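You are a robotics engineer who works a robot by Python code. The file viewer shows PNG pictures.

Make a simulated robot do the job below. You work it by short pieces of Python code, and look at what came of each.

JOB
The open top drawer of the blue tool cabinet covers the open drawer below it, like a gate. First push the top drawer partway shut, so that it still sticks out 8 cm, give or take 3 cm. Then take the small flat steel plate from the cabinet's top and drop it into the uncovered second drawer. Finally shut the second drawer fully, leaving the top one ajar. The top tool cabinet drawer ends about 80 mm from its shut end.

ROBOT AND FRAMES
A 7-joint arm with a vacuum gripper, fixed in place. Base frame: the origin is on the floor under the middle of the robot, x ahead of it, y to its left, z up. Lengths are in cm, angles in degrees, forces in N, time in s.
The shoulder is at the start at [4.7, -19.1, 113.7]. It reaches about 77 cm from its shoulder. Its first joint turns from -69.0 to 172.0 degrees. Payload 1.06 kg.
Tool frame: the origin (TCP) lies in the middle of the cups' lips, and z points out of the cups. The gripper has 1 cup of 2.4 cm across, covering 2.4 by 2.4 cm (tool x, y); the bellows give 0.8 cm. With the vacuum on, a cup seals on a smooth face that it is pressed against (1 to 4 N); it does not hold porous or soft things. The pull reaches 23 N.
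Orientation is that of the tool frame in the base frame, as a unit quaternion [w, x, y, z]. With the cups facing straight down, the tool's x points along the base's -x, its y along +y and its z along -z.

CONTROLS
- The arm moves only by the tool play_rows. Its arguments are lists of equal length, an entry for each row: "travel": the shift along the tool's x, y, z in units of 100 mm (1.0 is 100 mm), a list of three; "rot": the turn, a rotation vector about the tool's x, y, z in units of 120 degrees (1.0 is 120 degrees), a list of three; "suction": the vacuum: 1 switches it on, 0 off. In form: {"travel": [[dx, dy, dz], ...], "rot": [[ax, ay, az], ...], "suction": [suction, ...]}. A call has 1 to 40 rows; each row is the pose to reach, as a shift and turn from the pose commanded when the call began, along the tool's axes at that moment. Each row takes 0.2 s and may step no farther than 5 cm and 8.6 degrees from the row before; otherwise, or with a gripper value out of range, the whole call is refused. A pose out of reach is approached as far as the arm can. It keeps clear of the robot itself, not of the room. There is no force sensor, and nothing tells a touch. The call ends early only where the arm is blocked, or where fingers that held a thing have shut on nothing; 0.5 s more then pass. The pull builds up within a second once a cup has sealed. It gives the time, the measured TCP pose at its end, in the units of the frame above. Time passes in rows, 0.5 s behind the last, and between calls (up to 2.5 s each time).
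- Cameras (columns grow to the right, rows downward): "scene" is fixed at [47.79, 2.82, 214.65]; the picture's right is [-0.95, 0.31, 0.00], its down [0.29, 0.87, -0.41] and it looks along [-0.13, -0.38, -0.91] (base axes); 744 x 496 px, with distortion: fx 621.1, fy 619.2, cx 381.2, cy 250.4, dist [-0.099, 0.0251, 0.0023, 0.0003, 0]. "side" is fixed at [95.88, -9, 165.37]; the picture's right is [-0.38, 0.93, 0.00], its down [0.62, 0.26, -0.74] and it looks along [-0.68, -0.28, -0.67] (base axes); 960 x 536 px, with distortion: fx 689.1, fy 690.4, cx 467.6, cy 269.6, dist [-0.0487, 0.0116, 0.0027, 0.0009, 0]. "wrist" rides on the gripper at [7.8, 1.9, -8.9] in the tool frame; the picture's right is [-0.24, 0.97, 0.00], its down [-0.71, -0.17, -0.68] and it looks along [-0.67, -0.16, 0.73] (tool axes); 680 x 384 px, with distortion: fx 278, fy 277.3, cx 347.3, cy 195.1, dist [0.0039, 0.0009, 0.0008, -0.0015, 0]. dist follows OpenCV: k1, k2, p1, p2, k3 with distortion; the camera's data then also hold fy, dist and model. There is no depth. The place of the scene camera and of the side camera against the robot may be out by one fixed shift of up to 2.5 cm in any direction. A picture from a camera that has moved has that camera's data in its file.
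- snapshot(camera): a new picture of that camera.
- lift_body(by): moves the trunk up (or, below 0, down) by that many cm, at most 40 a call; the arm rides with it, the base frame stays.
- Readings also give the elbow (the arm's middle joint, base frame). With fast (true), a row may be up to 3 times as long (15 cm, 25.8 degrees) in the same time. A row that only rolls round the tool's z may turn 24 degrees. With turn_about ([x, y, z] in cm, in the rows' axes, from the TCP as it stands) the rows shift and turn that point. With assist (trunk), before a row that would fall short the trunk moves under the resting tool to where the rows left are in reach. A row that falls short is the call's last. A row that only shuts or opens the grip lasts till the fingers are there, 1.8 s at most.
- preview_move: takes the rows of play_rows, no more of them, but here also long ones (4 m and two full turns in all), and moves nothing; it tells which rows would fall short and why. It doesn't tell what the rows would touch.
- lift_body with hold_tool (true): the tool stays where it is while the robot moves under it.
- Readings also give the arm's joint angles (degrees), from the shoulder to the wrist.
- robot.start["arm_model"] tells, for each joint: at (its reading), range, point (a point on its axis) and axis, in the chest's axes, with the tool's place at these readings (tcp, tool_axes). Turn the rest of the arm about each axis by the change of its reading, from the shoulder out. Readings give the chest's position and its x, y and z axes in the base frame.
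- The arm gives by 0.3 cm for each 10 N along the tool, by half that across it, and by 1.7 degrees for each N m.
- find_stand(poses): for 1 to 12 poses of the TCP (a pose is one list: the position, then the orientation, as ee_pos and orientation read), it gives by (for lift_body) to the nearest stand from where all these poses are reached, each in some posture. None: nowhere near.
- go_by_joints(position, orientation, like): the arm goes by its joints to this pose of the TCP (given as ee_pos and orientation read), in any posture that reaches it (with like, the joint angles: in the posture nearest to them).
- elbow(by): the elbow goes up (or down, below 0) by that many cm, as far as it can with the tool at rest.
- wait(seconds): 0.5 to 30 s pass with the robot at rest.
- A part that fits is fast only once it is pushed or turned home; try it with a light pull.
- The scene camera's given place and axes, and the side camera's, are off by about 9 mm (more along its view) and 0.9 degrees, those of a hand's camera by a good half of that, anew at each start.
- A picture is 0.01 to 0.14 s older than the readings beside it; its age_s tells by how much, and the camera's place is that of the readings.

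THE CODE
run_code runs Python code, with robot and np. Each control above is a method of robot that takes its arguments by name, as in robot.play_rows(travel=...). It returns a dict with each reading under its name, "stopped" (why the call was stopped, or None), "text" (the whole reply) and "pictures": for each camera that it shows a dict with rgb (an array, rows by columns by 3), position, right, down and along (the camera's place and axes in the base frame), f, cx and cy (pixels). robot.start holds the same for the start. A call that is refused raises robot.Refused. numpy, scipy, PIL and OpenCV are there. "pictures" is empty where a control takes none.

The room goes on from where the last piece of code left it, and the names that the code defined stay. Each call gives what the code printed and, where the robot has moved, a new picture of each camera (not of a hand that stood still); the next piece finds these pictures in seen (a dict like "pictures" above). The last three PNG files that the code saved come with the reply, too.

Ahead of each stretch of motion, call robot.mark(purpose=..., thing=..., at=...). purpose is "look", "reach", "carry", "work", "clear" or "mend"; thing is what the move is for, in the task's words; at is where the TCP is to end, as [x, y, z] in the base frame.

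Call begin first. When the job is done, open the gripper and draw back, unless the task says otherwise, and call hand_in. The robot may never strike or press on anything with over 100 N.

Request:
begin()

```text
The code runs in /workdir/runs/start0.
time_s: 0.0
ee_pos: [37.28, -14.18, 117.33]
orientation: [0.0, 0.0, 1.0, 0.002]
joint angles: [133.3, 41.8, -78.3, 94.4, -70.0, 114.1, -121.3]
elbow: [26.93, -37.32, 123.14]
trunk travel left (down, up): [-42.6, 6.6]
chest position: [2.84, 0.04, 114.48]
chest axes: [[0.9314, -0.0004, -0.3639], [0.0004, 1.0, 0.0], [0.3639, -0.0002, 0.9314]]
at 0 s; pictures: scene, wrist, side
```

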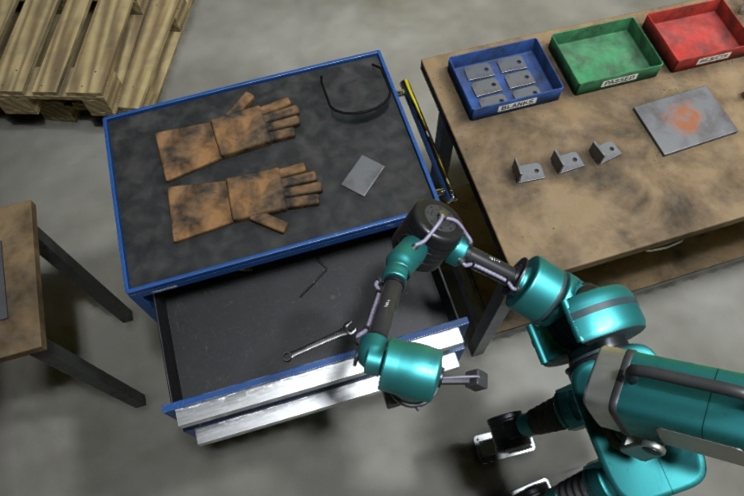

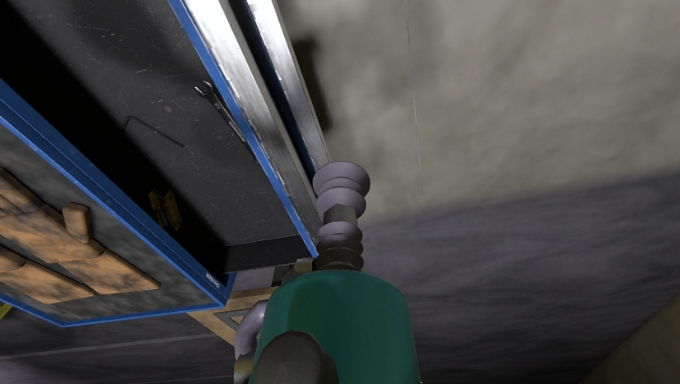

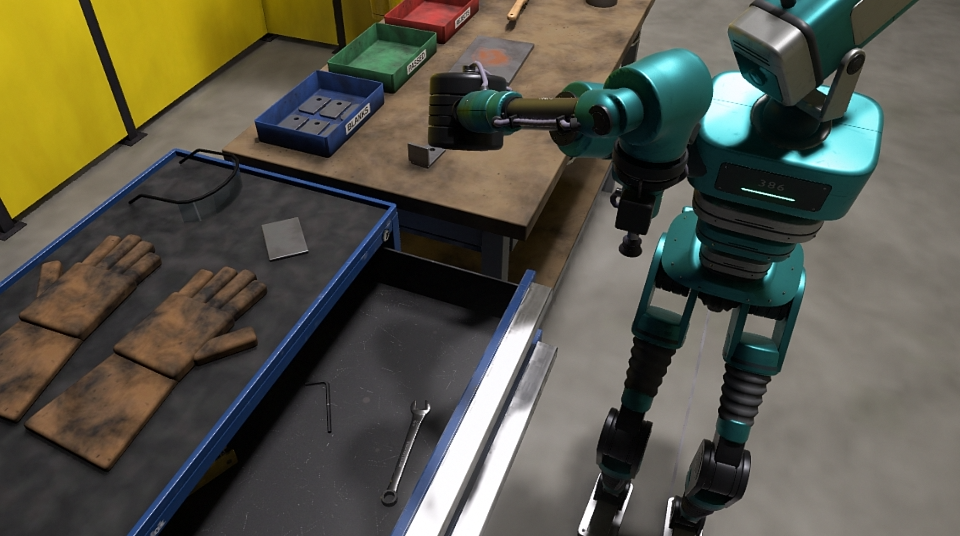

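```python
import cv2, json
from PIL import Image
S=robot.start
print(S.keys())
for k,v in S.items():
    if k!='pictures': print(k,v)
for c,p in S['pictures'].items():
    print(c,{k:(v if k!='rgb' else v.shape) for k,v in p.items()})
    im=Image.fromarray(p['rgb']); im.resize((im.width*2,im.height*2),Image.LANCZOS).save(f'{c}0.png')
```

```text
dict_keys(['stopped', 'text', 'time_s', 'ee_pos', 'orientation', 'joint angles', 'elbow', 'trunk travel left (down, up)', 'chest position', 'chest axes', 'pictures', 'arm_model'])
stopped None
text time_s: 0.0
ee_pos: [37.28, -14.18, 117.33]
orientation: [0.0, 0.0, 1.0, 0.002]
joint angles: [133.3, 41.8, -78.3, 94.4, -70.0, 114.1, -121.3]
elbow: [26.93, -37.32, 123.14]
trunk travel left (down, up): [-42.6, 6.6]
chest position: [2.84, 0.04, 114.48]
chest axes: [[0.9314, -0.0004, -0.3639], [0.0004, 1.0, 0.0], [0.3639, -0.0002, 0.9314]]
time_s 0.0
ee_pos [37.28, -14.18, 117.33]
orientation [0.0, 0.0, 1.0, 0.002]
joint angles [133.3, 41.8, -78.3, 94.4, -70.0, 114.1, -121.3]
elbow [26.93, -37.32, 123.14]
trunk travel left (down, up) [-42.6, 6.6]
chest position [2.84, 0.04, 114.48]
chest axes [[0.9314, -0.0004, -0.3639], [0.0004, 1.0, 0.0], [0.3639, -0.0002, 0.9314]]
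arm_model {'at': [133.29, 41.81, -78.33, 94.37, -70.04, 114.1, -121.29], 'range': [[-66.0, 170.0], [-23.0, 147.0], [-147.0, 147.0], [2.0, 144.0], [-164.0, 164.0], [-115.0, 115.0], [-172.0, 172.0]], 'point': [[2.0, -12.44, 0.0], [2.0, -19.14, 0.0], [6.91, -25.17, 4.62], [19.33, -37.15, 17.12], [23.58, -31.96, 23.65], [24.43, -14.12, 32.3], [26.43, -14.12, 27.18]], 'axis': [[0.0, -1.0, 0.0], [0.6857, 0.0, -0.7279], [0.5426, -0.6666, 0.5111], [-0.7696, -0.1507, 0.6205], [0.2942, 0.7787, 0.5541], [-0.7954, 0.5209, -0.3098], [0.3636, 0.0011, -0.9315]], 'slides': [False, False, False, False, False, False, False], 'tcp': [31.08, -14.1, 15.26], 'tool_axes': [[-0.9315, 0.0018, -0.3636], [0.0013, 1.0, 0.0017], [0.3636, 0.0011, -0.9315]]}
scene {'position': array([ 47.79,   2.82, 214.65]), 'right': array([-0.9498,  0.3128,  0.    ]), 'down': array([ 0.286 ,  0.8684, -0.4051]), 'along': array([-0.1267, -0.3848, -0.9143]), 'f': 621.1, 'cx': 381.2, 'cy': 250.4, 'fy': 619.2, 'dist': array([-0.099 ,  0.0251,  0.0023,  0.0003,  0.    ]), 'model': 'radial', 'age_s': 0.047, 'rgb': (496, 744, 3)}
wrist {'position': array([ 29.45, -12.4 , 126.14]), 'right': array([0.2382, 0.9712, 0.0015]), 'down': array([ 0.7077, -0.1747,  0.6845]), 'along': array([ 0.6651, -0.162 , -0.729 ]), 'f': 278.0, 'cx': 347.3, 'cy': 195.1, 'fy': 277.3, 'dist': array([ 0.0039,  0.0009,  0.0008, -0.0015,  0.    ]), 'model': 'radial', 'age_s': 0.047, 'rgb': (384, 680, 3)}
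side {'position': array([ 95.88,  -9.  , 165.37]), 'right': array([-0.3796,  0.9251,  0.    ]), 'down': array([ 0.6233,  0.2557, -0.739 ]), 'along': array([-0.6837, -0.2805, -0.6737]), 'f': 689.1, 'cx': 467.6, 'cy': 269.6, 'fy': 690.4, 'dist': array([-0.0487,  0.0116,  0.0027,  0.0009,  0.    ]), 'model': 'radial', 'age_s': 0.046, 'rgb': (536, 960, 3)}
at 0 s; pictures: scene0.png, wrist0.png, side0.png
```

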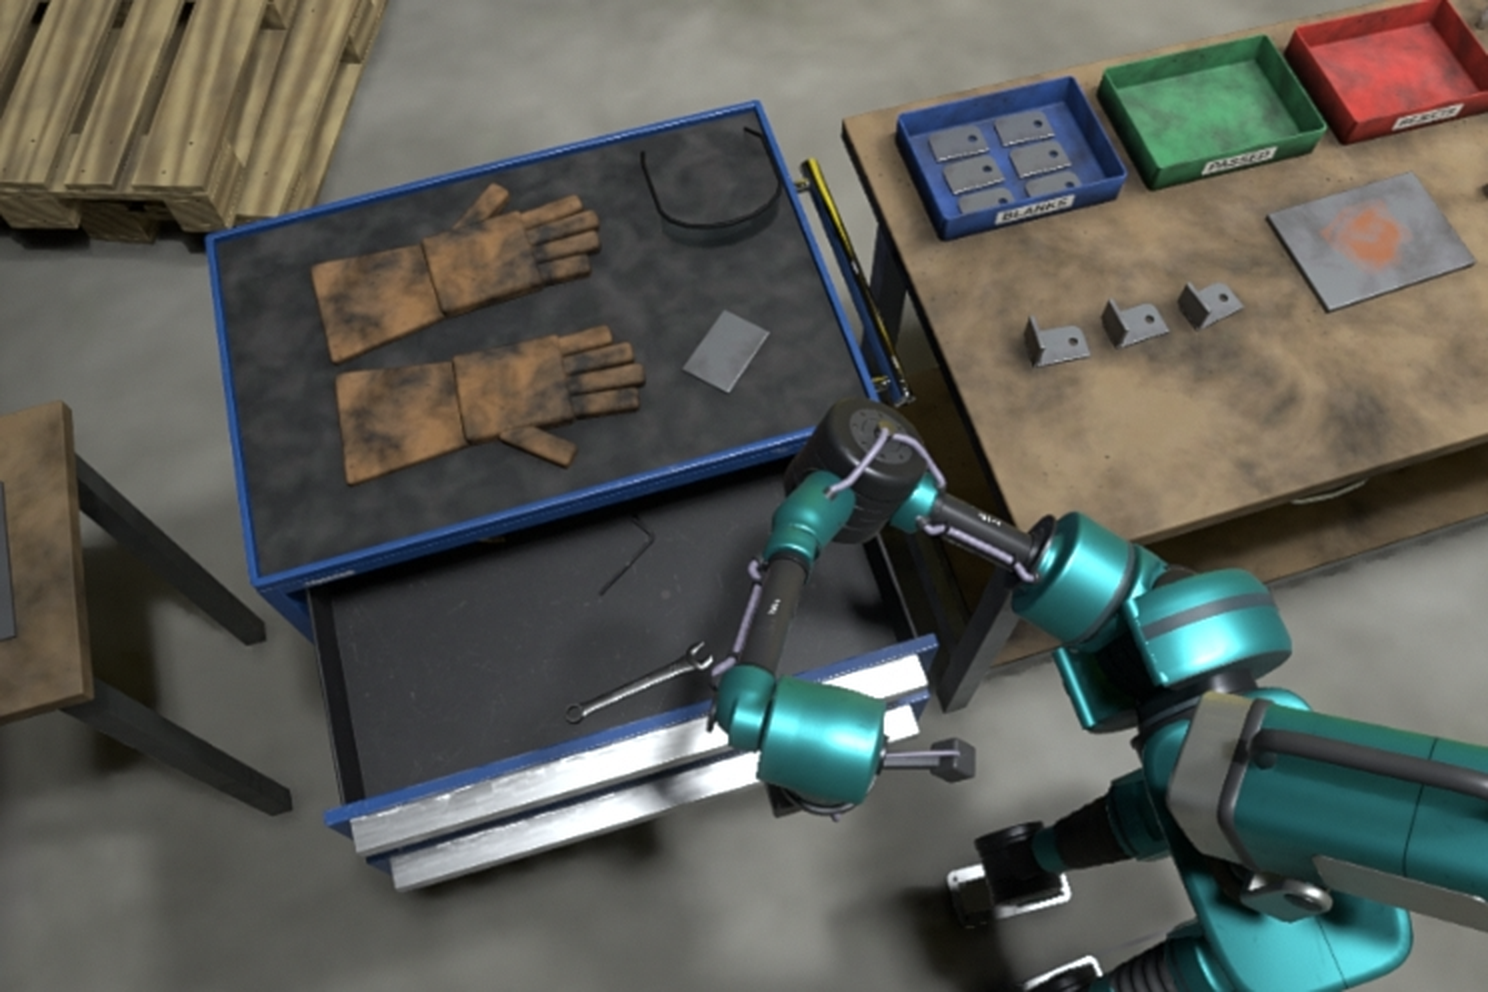

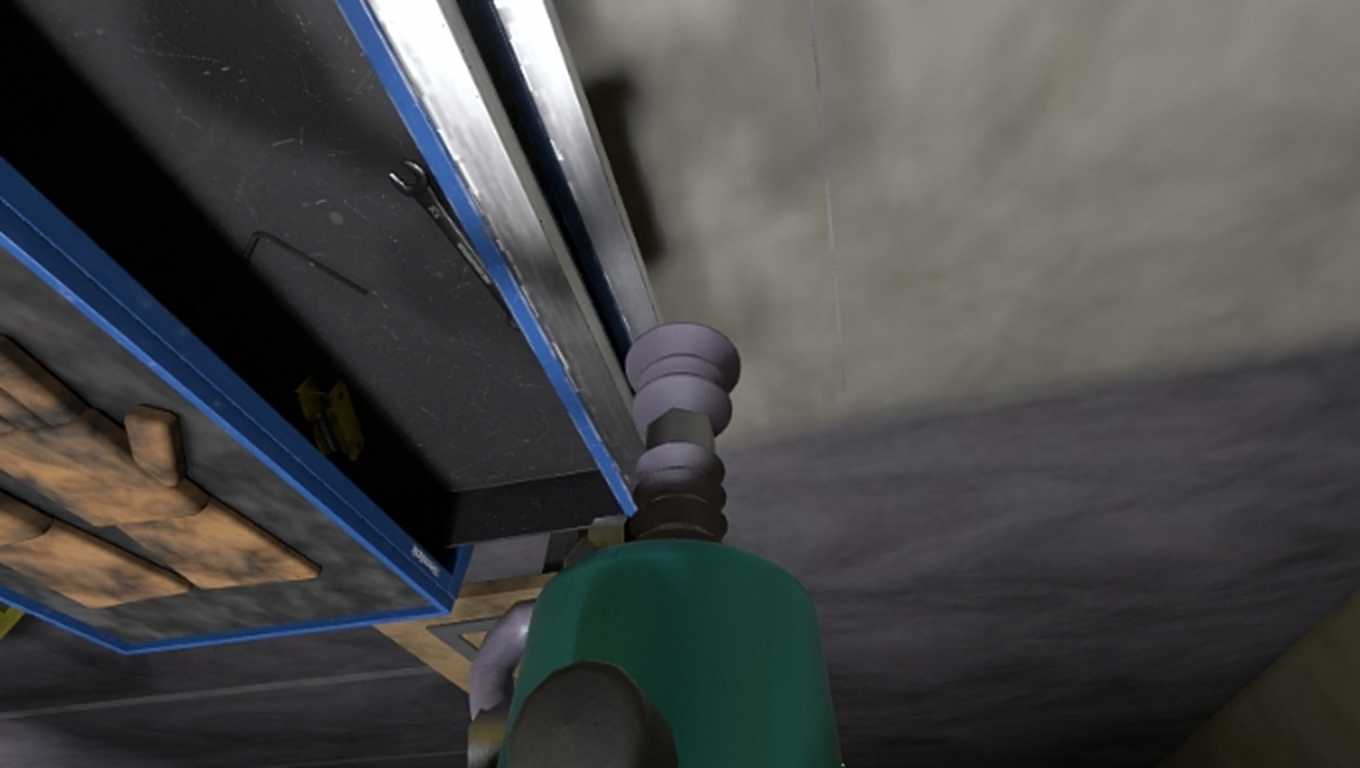

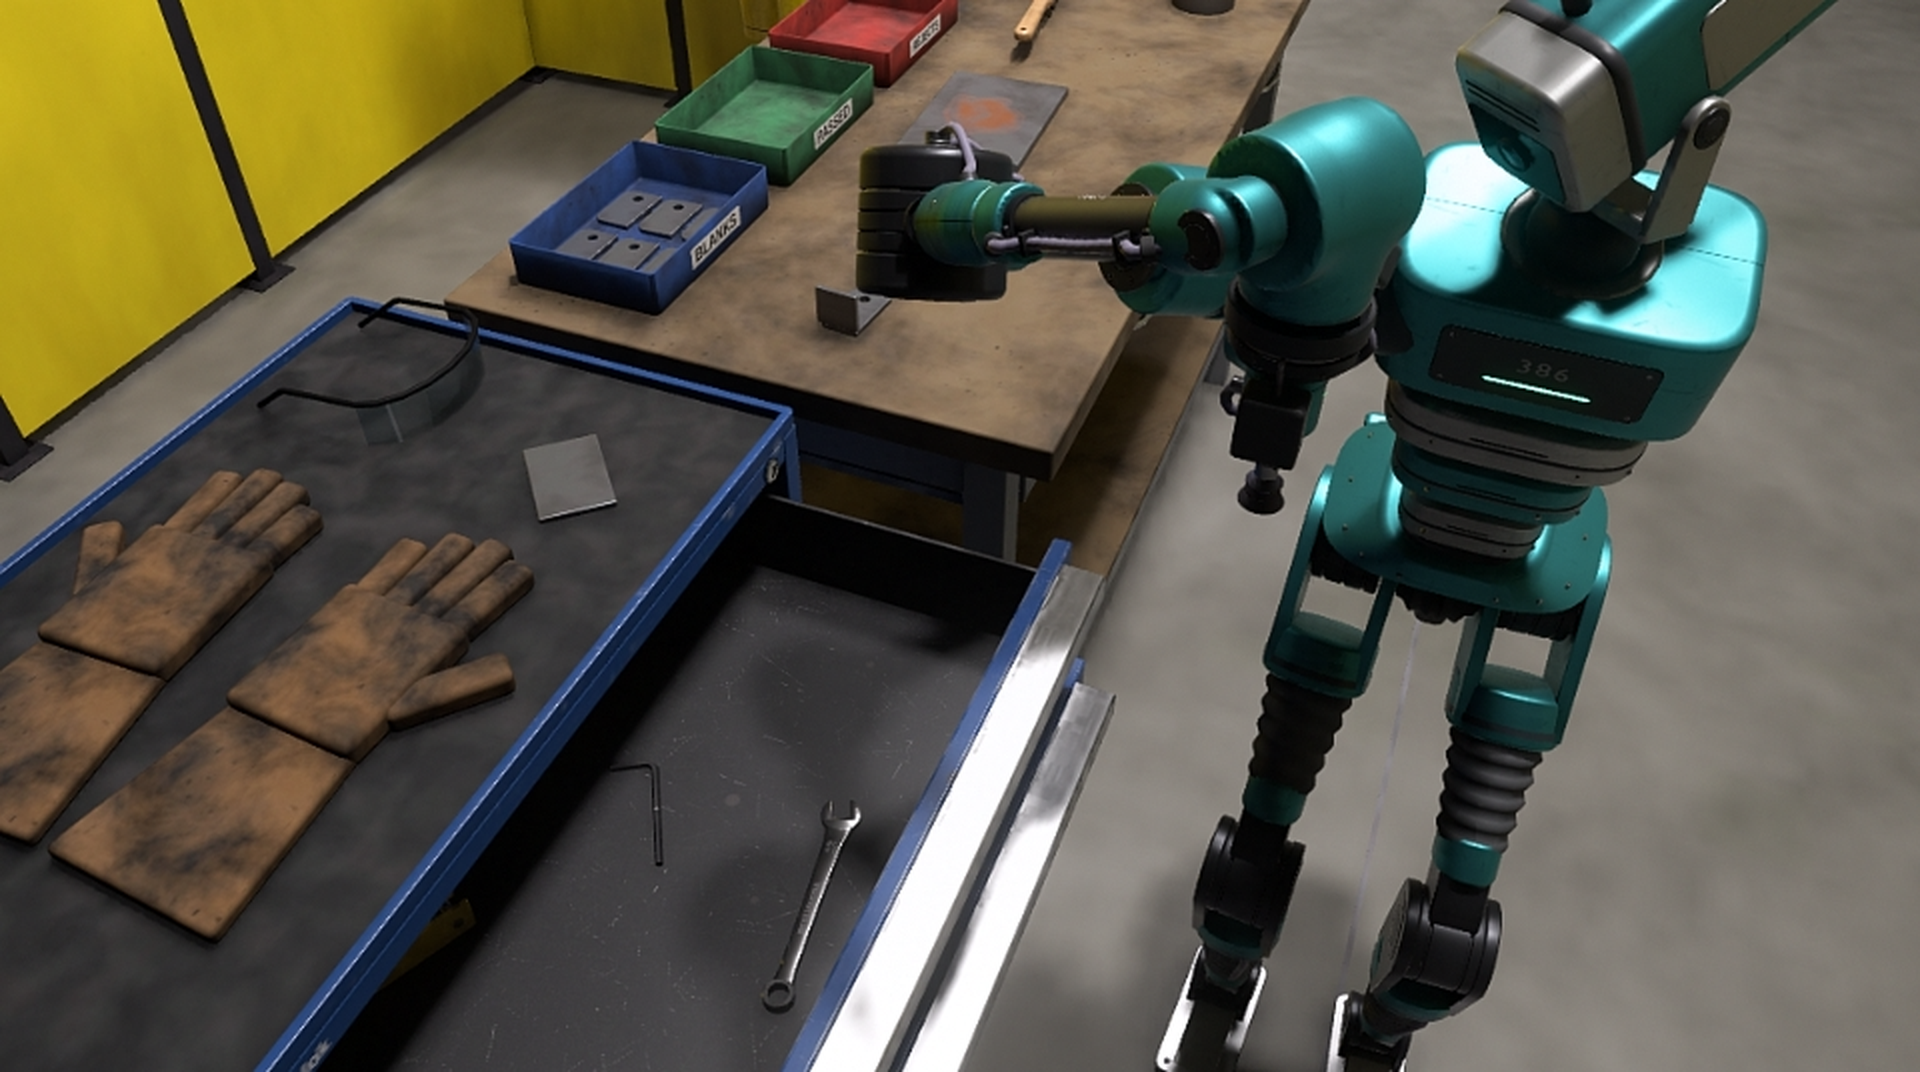

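```python
from scipy.spatial.transform import Rotation as Rot
from scipy.optimize import least_squares
from PIL import ImageDraw
np.set_printoptions(precision=2,suppress=True,linewidth=160)
P0=S['pictures']
def K(p): return np.array([[p['f'],0,p['cx']],[0,p.get('fy',p['f']),p['cy']],[0,0,1.]])
def RC(p): return np.array([p['right'],p['down'],p['along']],float)
def ray(p,uv):
    n=cv2.undistortPointsIter(np.array([[uv]],float),K(p),np.array(p['dist'],float),None,None,(3,50,1e-9))[0,0]
    d=RC(p).T@np.array([n[0],n[1],1.]); return np.array(p['position'],float),d/np.linalg.norm(d)
def proj(p,X):
    X=np.atleast_2d(np.array(X,float)); c=(X-p['position'])@RC(p).T
    return cv2.projectPoints(c,np.zeros(3),np.zeros(3),K(p),np.array(p['dist'],float))[0][:,0,:]
def tri(*obs):
    A=np.zeros((3,3));b=np.zeros(3);R=[]
    for p,uv in obs:
        o,d=ray(p,uv);M=np.eye(3)-np.outer(d,d);A+=M;b+=M@o;R.append((o,M))
    X=np.linalg.solve(A,b); return X,[round(float(np.linalg.norm(M@(X-o))),2) for o,M in R]
def onz(p,uv,z):
    o,d=ray(p,uv); return o+d*(z-o[2])/d[2]
def crop(p,box,s,gamma=1.0,step=10):
    a=p['rgb'] if isinstance(p,dict) else p
    a=(255*(a/255.)**gamma).astype(np.uint8)
    x0,y0,x1,y1=box
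    im=Image.fromarray(a).crop(box).resize(((x1-x0)*s,(y1-y0)*s),Image.BICUBIC)
    d=ImageDraw.Draw(im)
    for x in range(-(-x0//step)*step,x1,step):
        X=(x-x0+.5)*s; d.line([X,0,X,6],fill='yellow'); d.text((X-8,7),str(x),fill='yellow')
        for y in range(-(-y0//step)*step,y1,step):
            Y=(y-y0+.5)*s; d.ellipse([X-1,Y-1,X+1,Y+1],fill='red')
    for y in range(-(-y0//step)*step,y1,step):
        Y=(y-y0+.5)*s; d.line([0,Y,6,Y],fill='yellow'); d.text((8,Y-5),str(y),fill='yellow')
    return im
crop(P0['scene'],(310,30,480,230),6,.7).save('a.png')
crop(P0['scene'],(110,270,260,460),6,.7).save('b.png')
crop(P0['scene'],(370,280,510,420),7,.7).save('c.png')
```

```text
at 0 s; pictures: a.png, b.png, c.png
```

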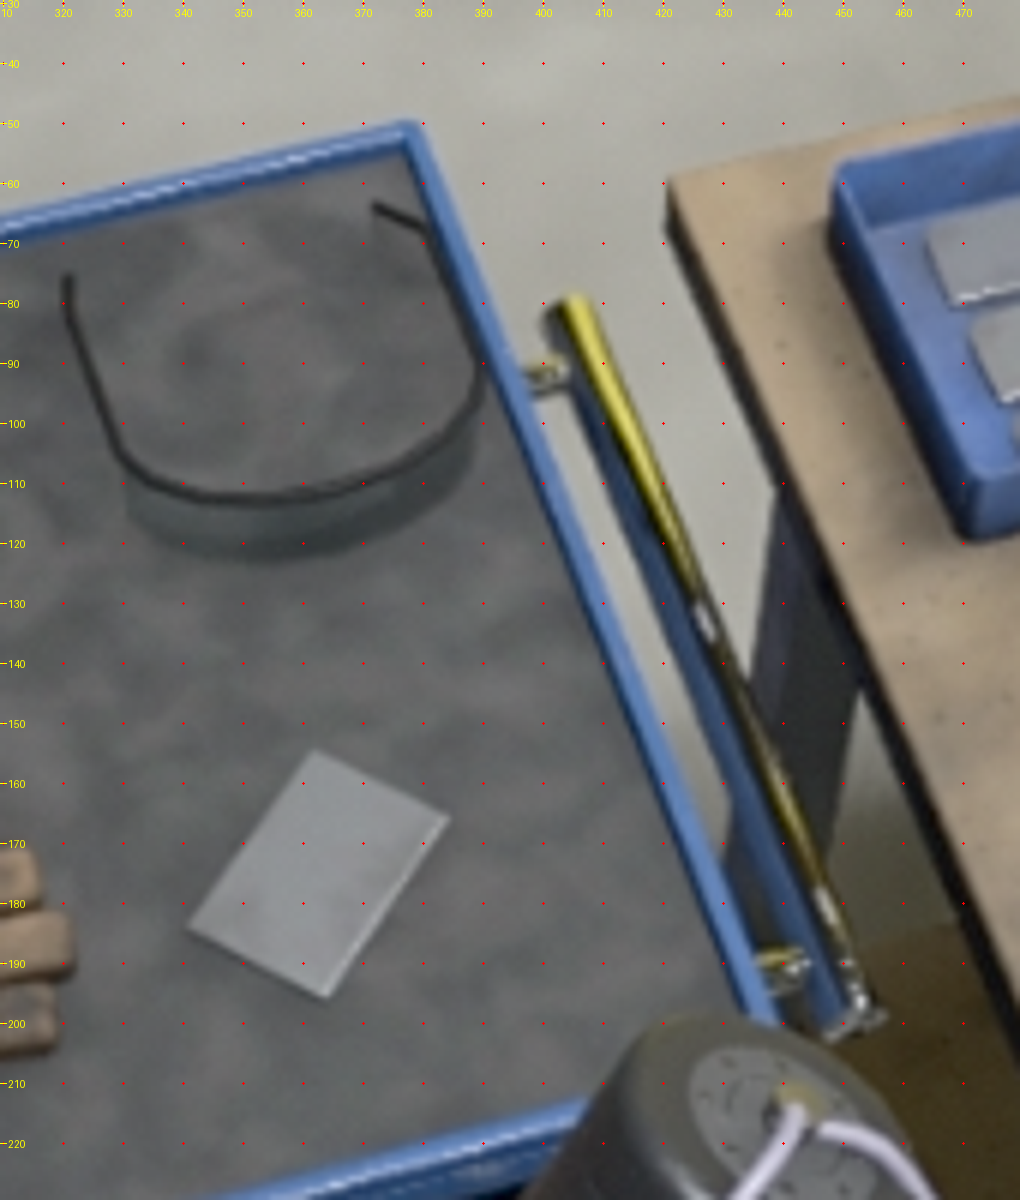

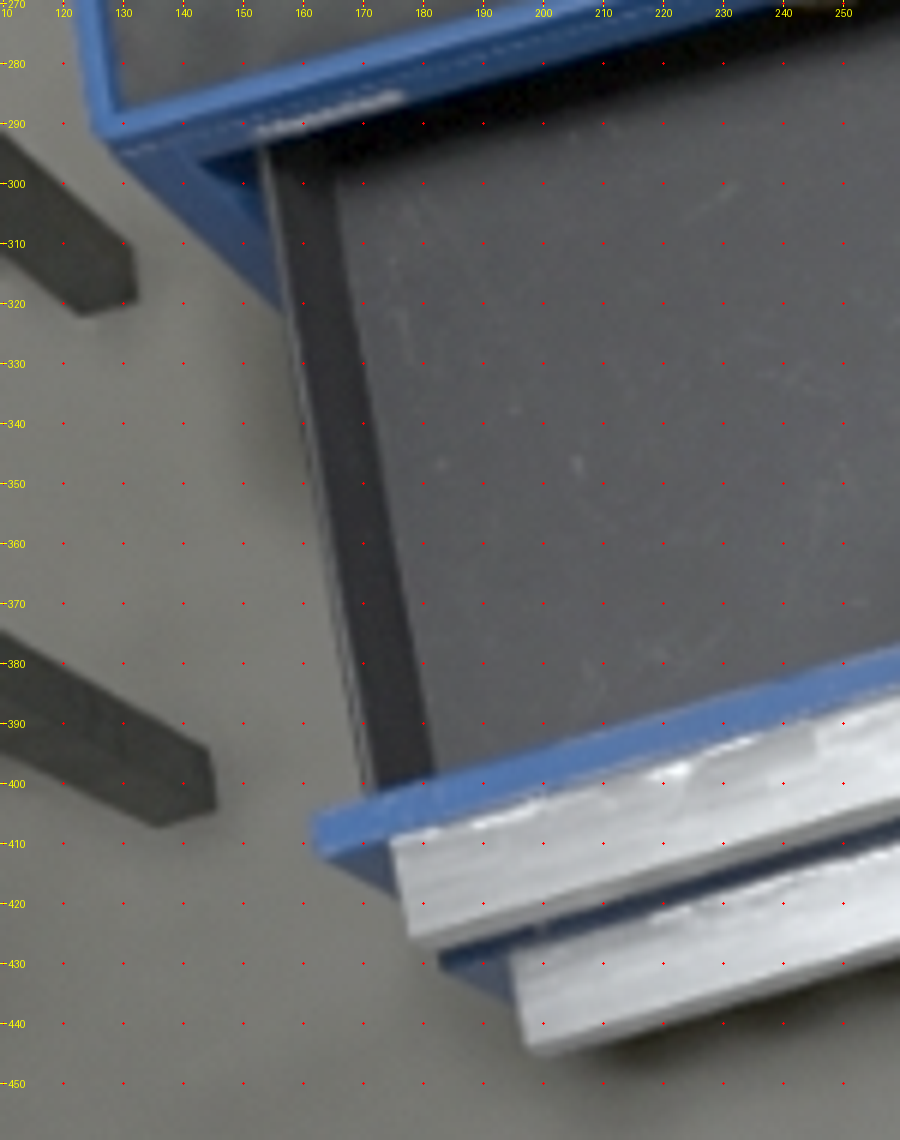

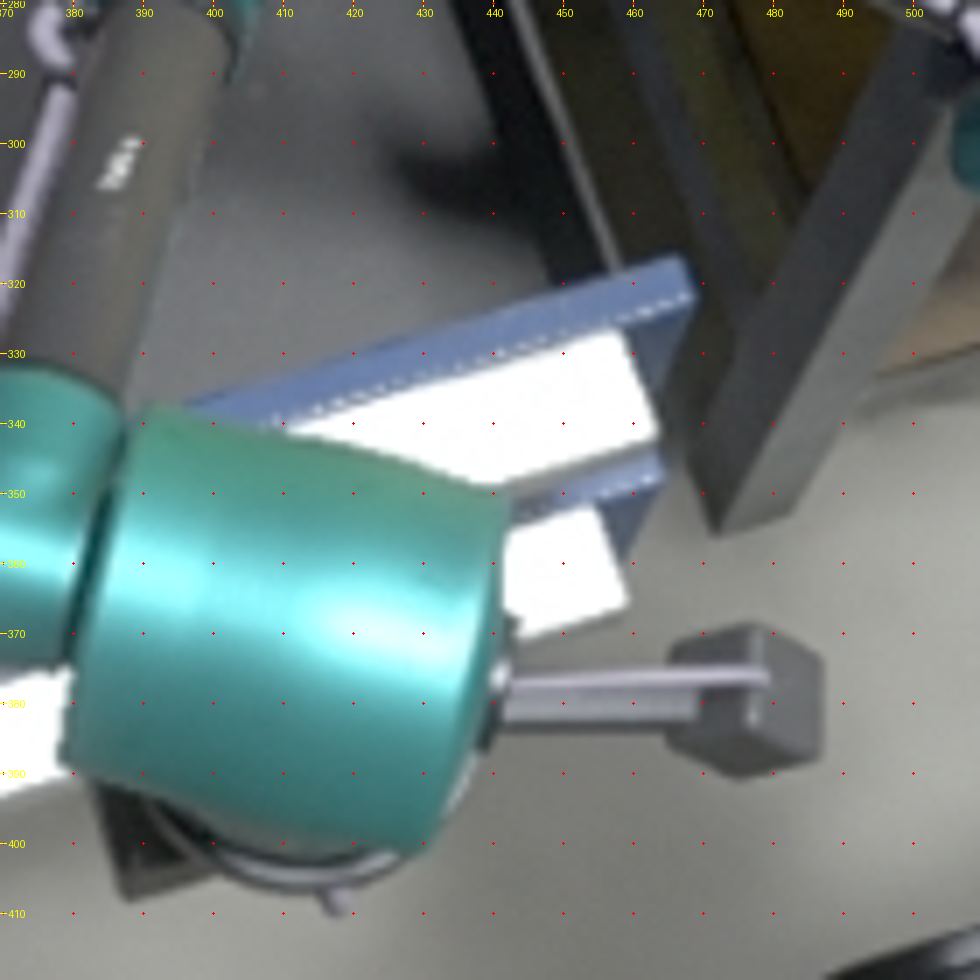

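```python
crop(P0['side'],(240,180,420,290),8,.7).save('a.png')
crop(P0['side'],(490,180,680,380),6,.7).save('b.png')
crop(P0['wrist'],(170,150,380,330),6,.7).save('c.png')
```

```text
at 0 s; pictures: a.png, b.png, c.png
```

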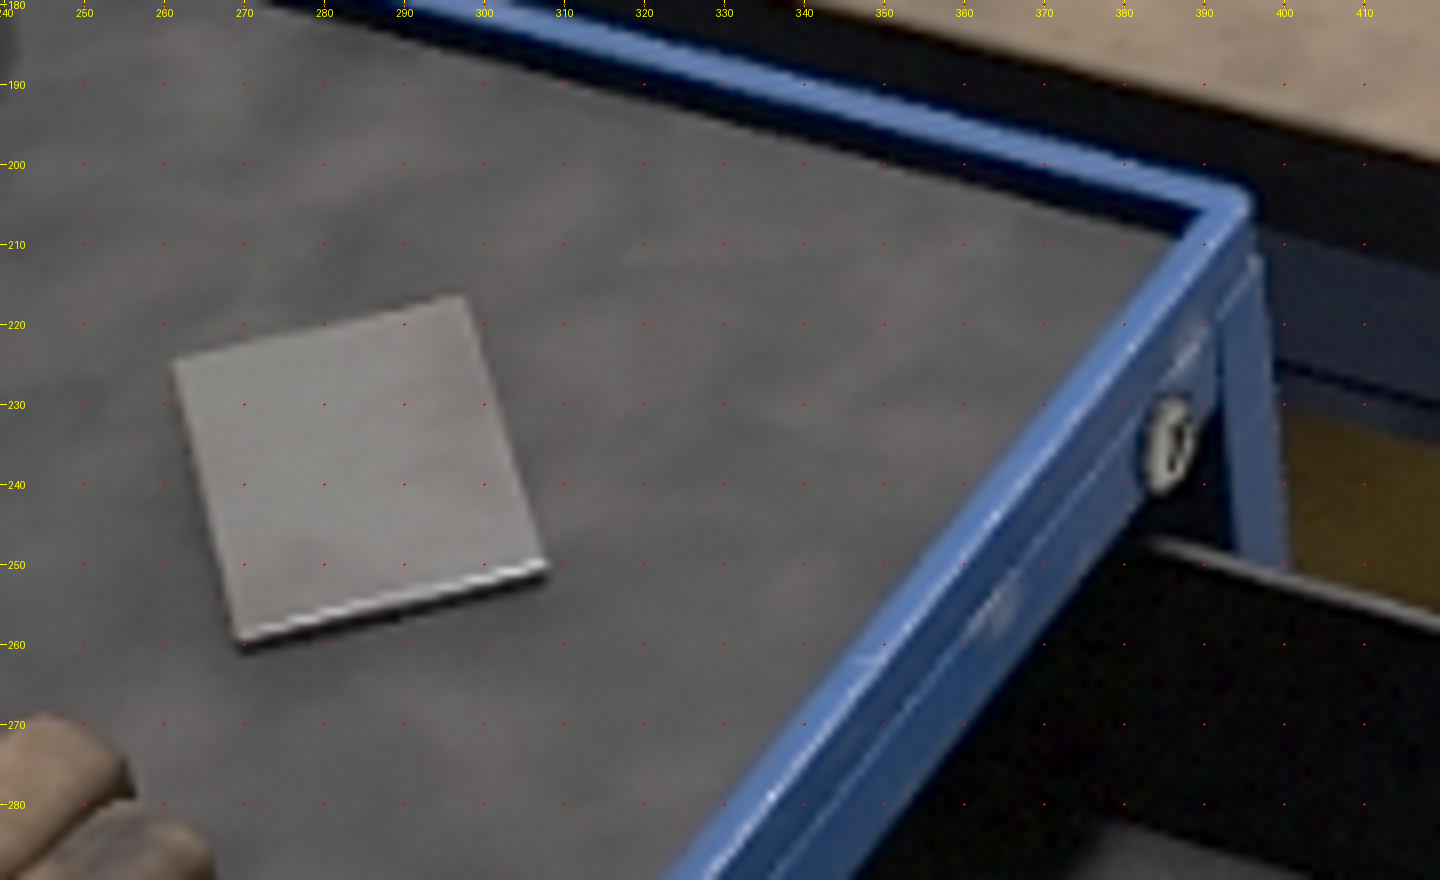

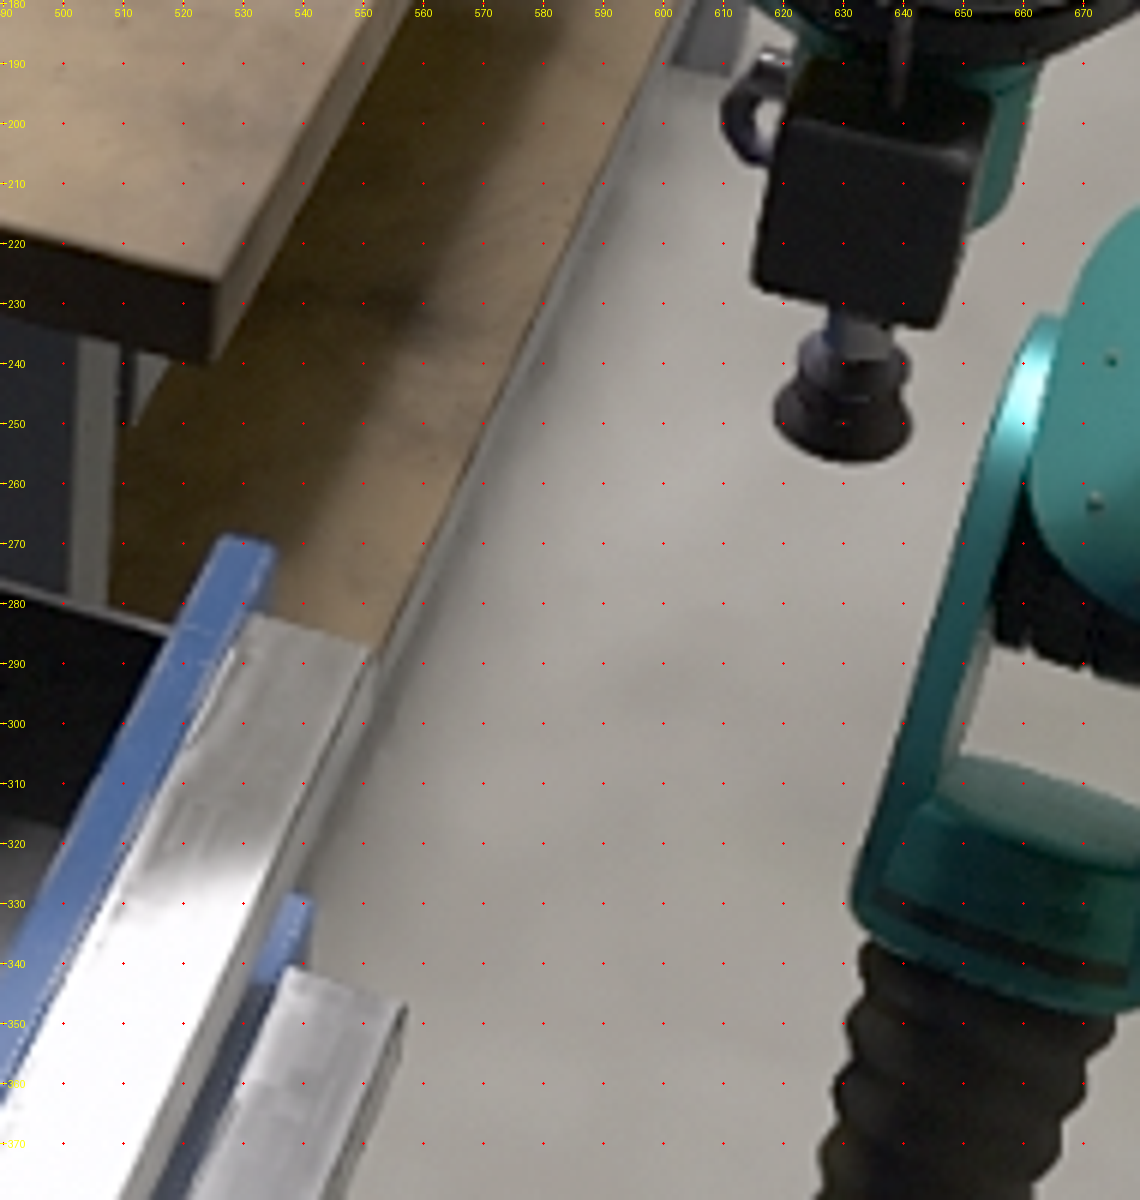

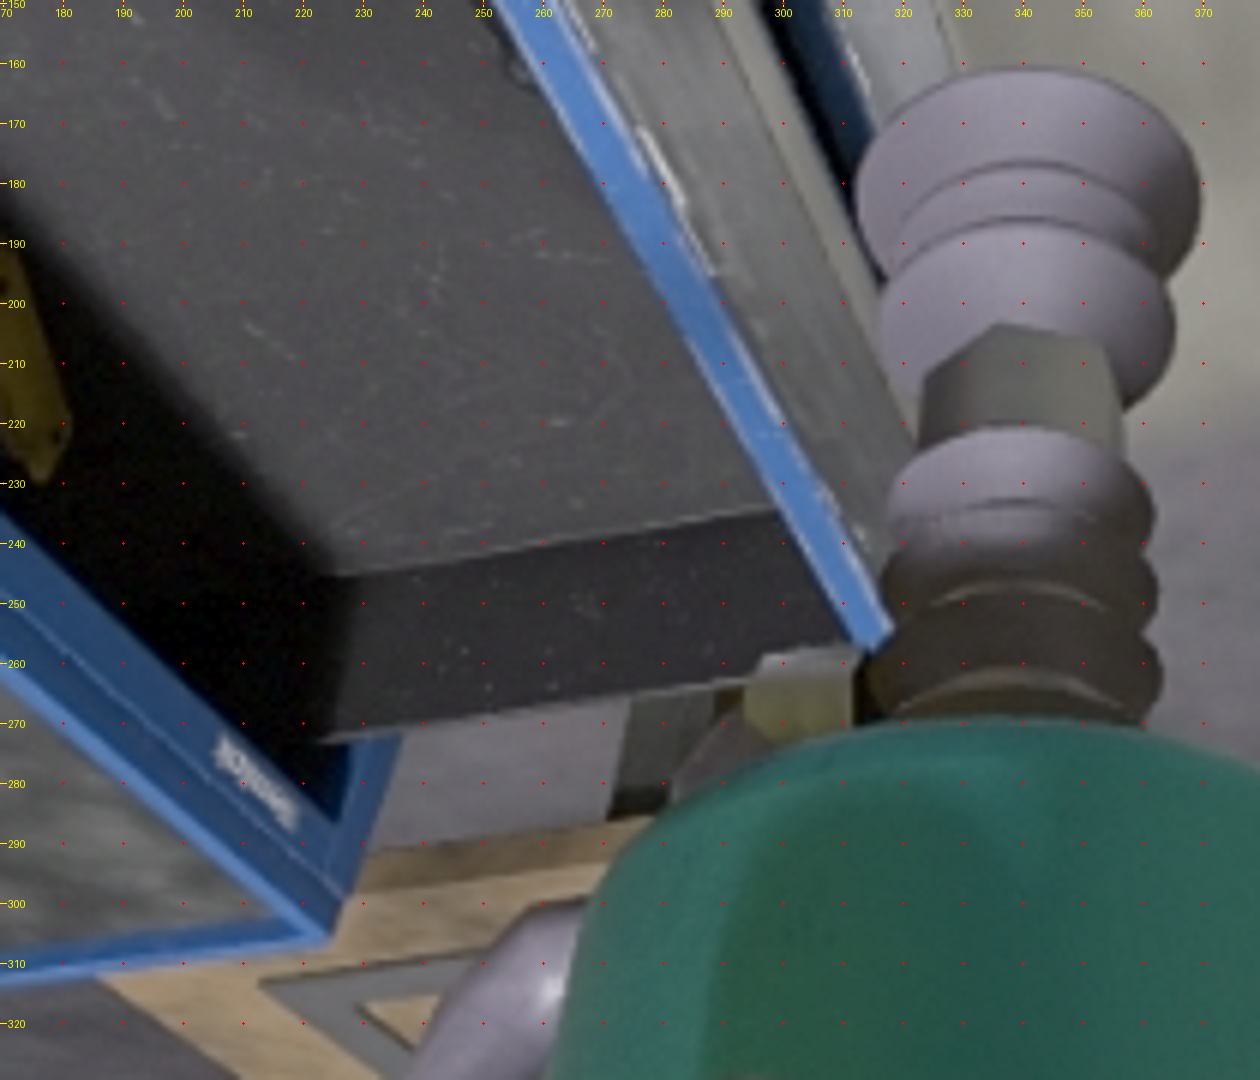

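```python
def sheet(ims,cols):
    w=max(i.width for i in ims);h=max(i.height for i in ims)
    rows=-(-len(ims)//cols)
    o=Image.new('RGB',(w*cols,h*rows))
    for k,i in enumerate(ims): o.paste(i,((k%cols)*w,(k//cols)*h))
    return o
sc,sd,wr=P0['scene'],P0['side'],P0['wrist']
sheet([crop(sc,(270,250,370,370),6,.7),crop(sc,(90,100,190,220),6,.7)],2).save('a.png')
sheet([crop(sd,(290,370,440,520),5,.7),crop(sd,(140,130,290,280),5,.7)],2).save('b.png')
sheet([crop(wr,(110,70,230,170),6,.7),crop(wr,(30,250,170,350),6,.7)],2).save('c.png')
for c in P0: print(c,proj(P0[c],S['ee_pos']))
```

```text
scene [[411.   388.36]]
wrist [[350.17 190.95]]
side [[630.01 247.82]]
at 0 s; pictures: a.png, b.png, c.png
```

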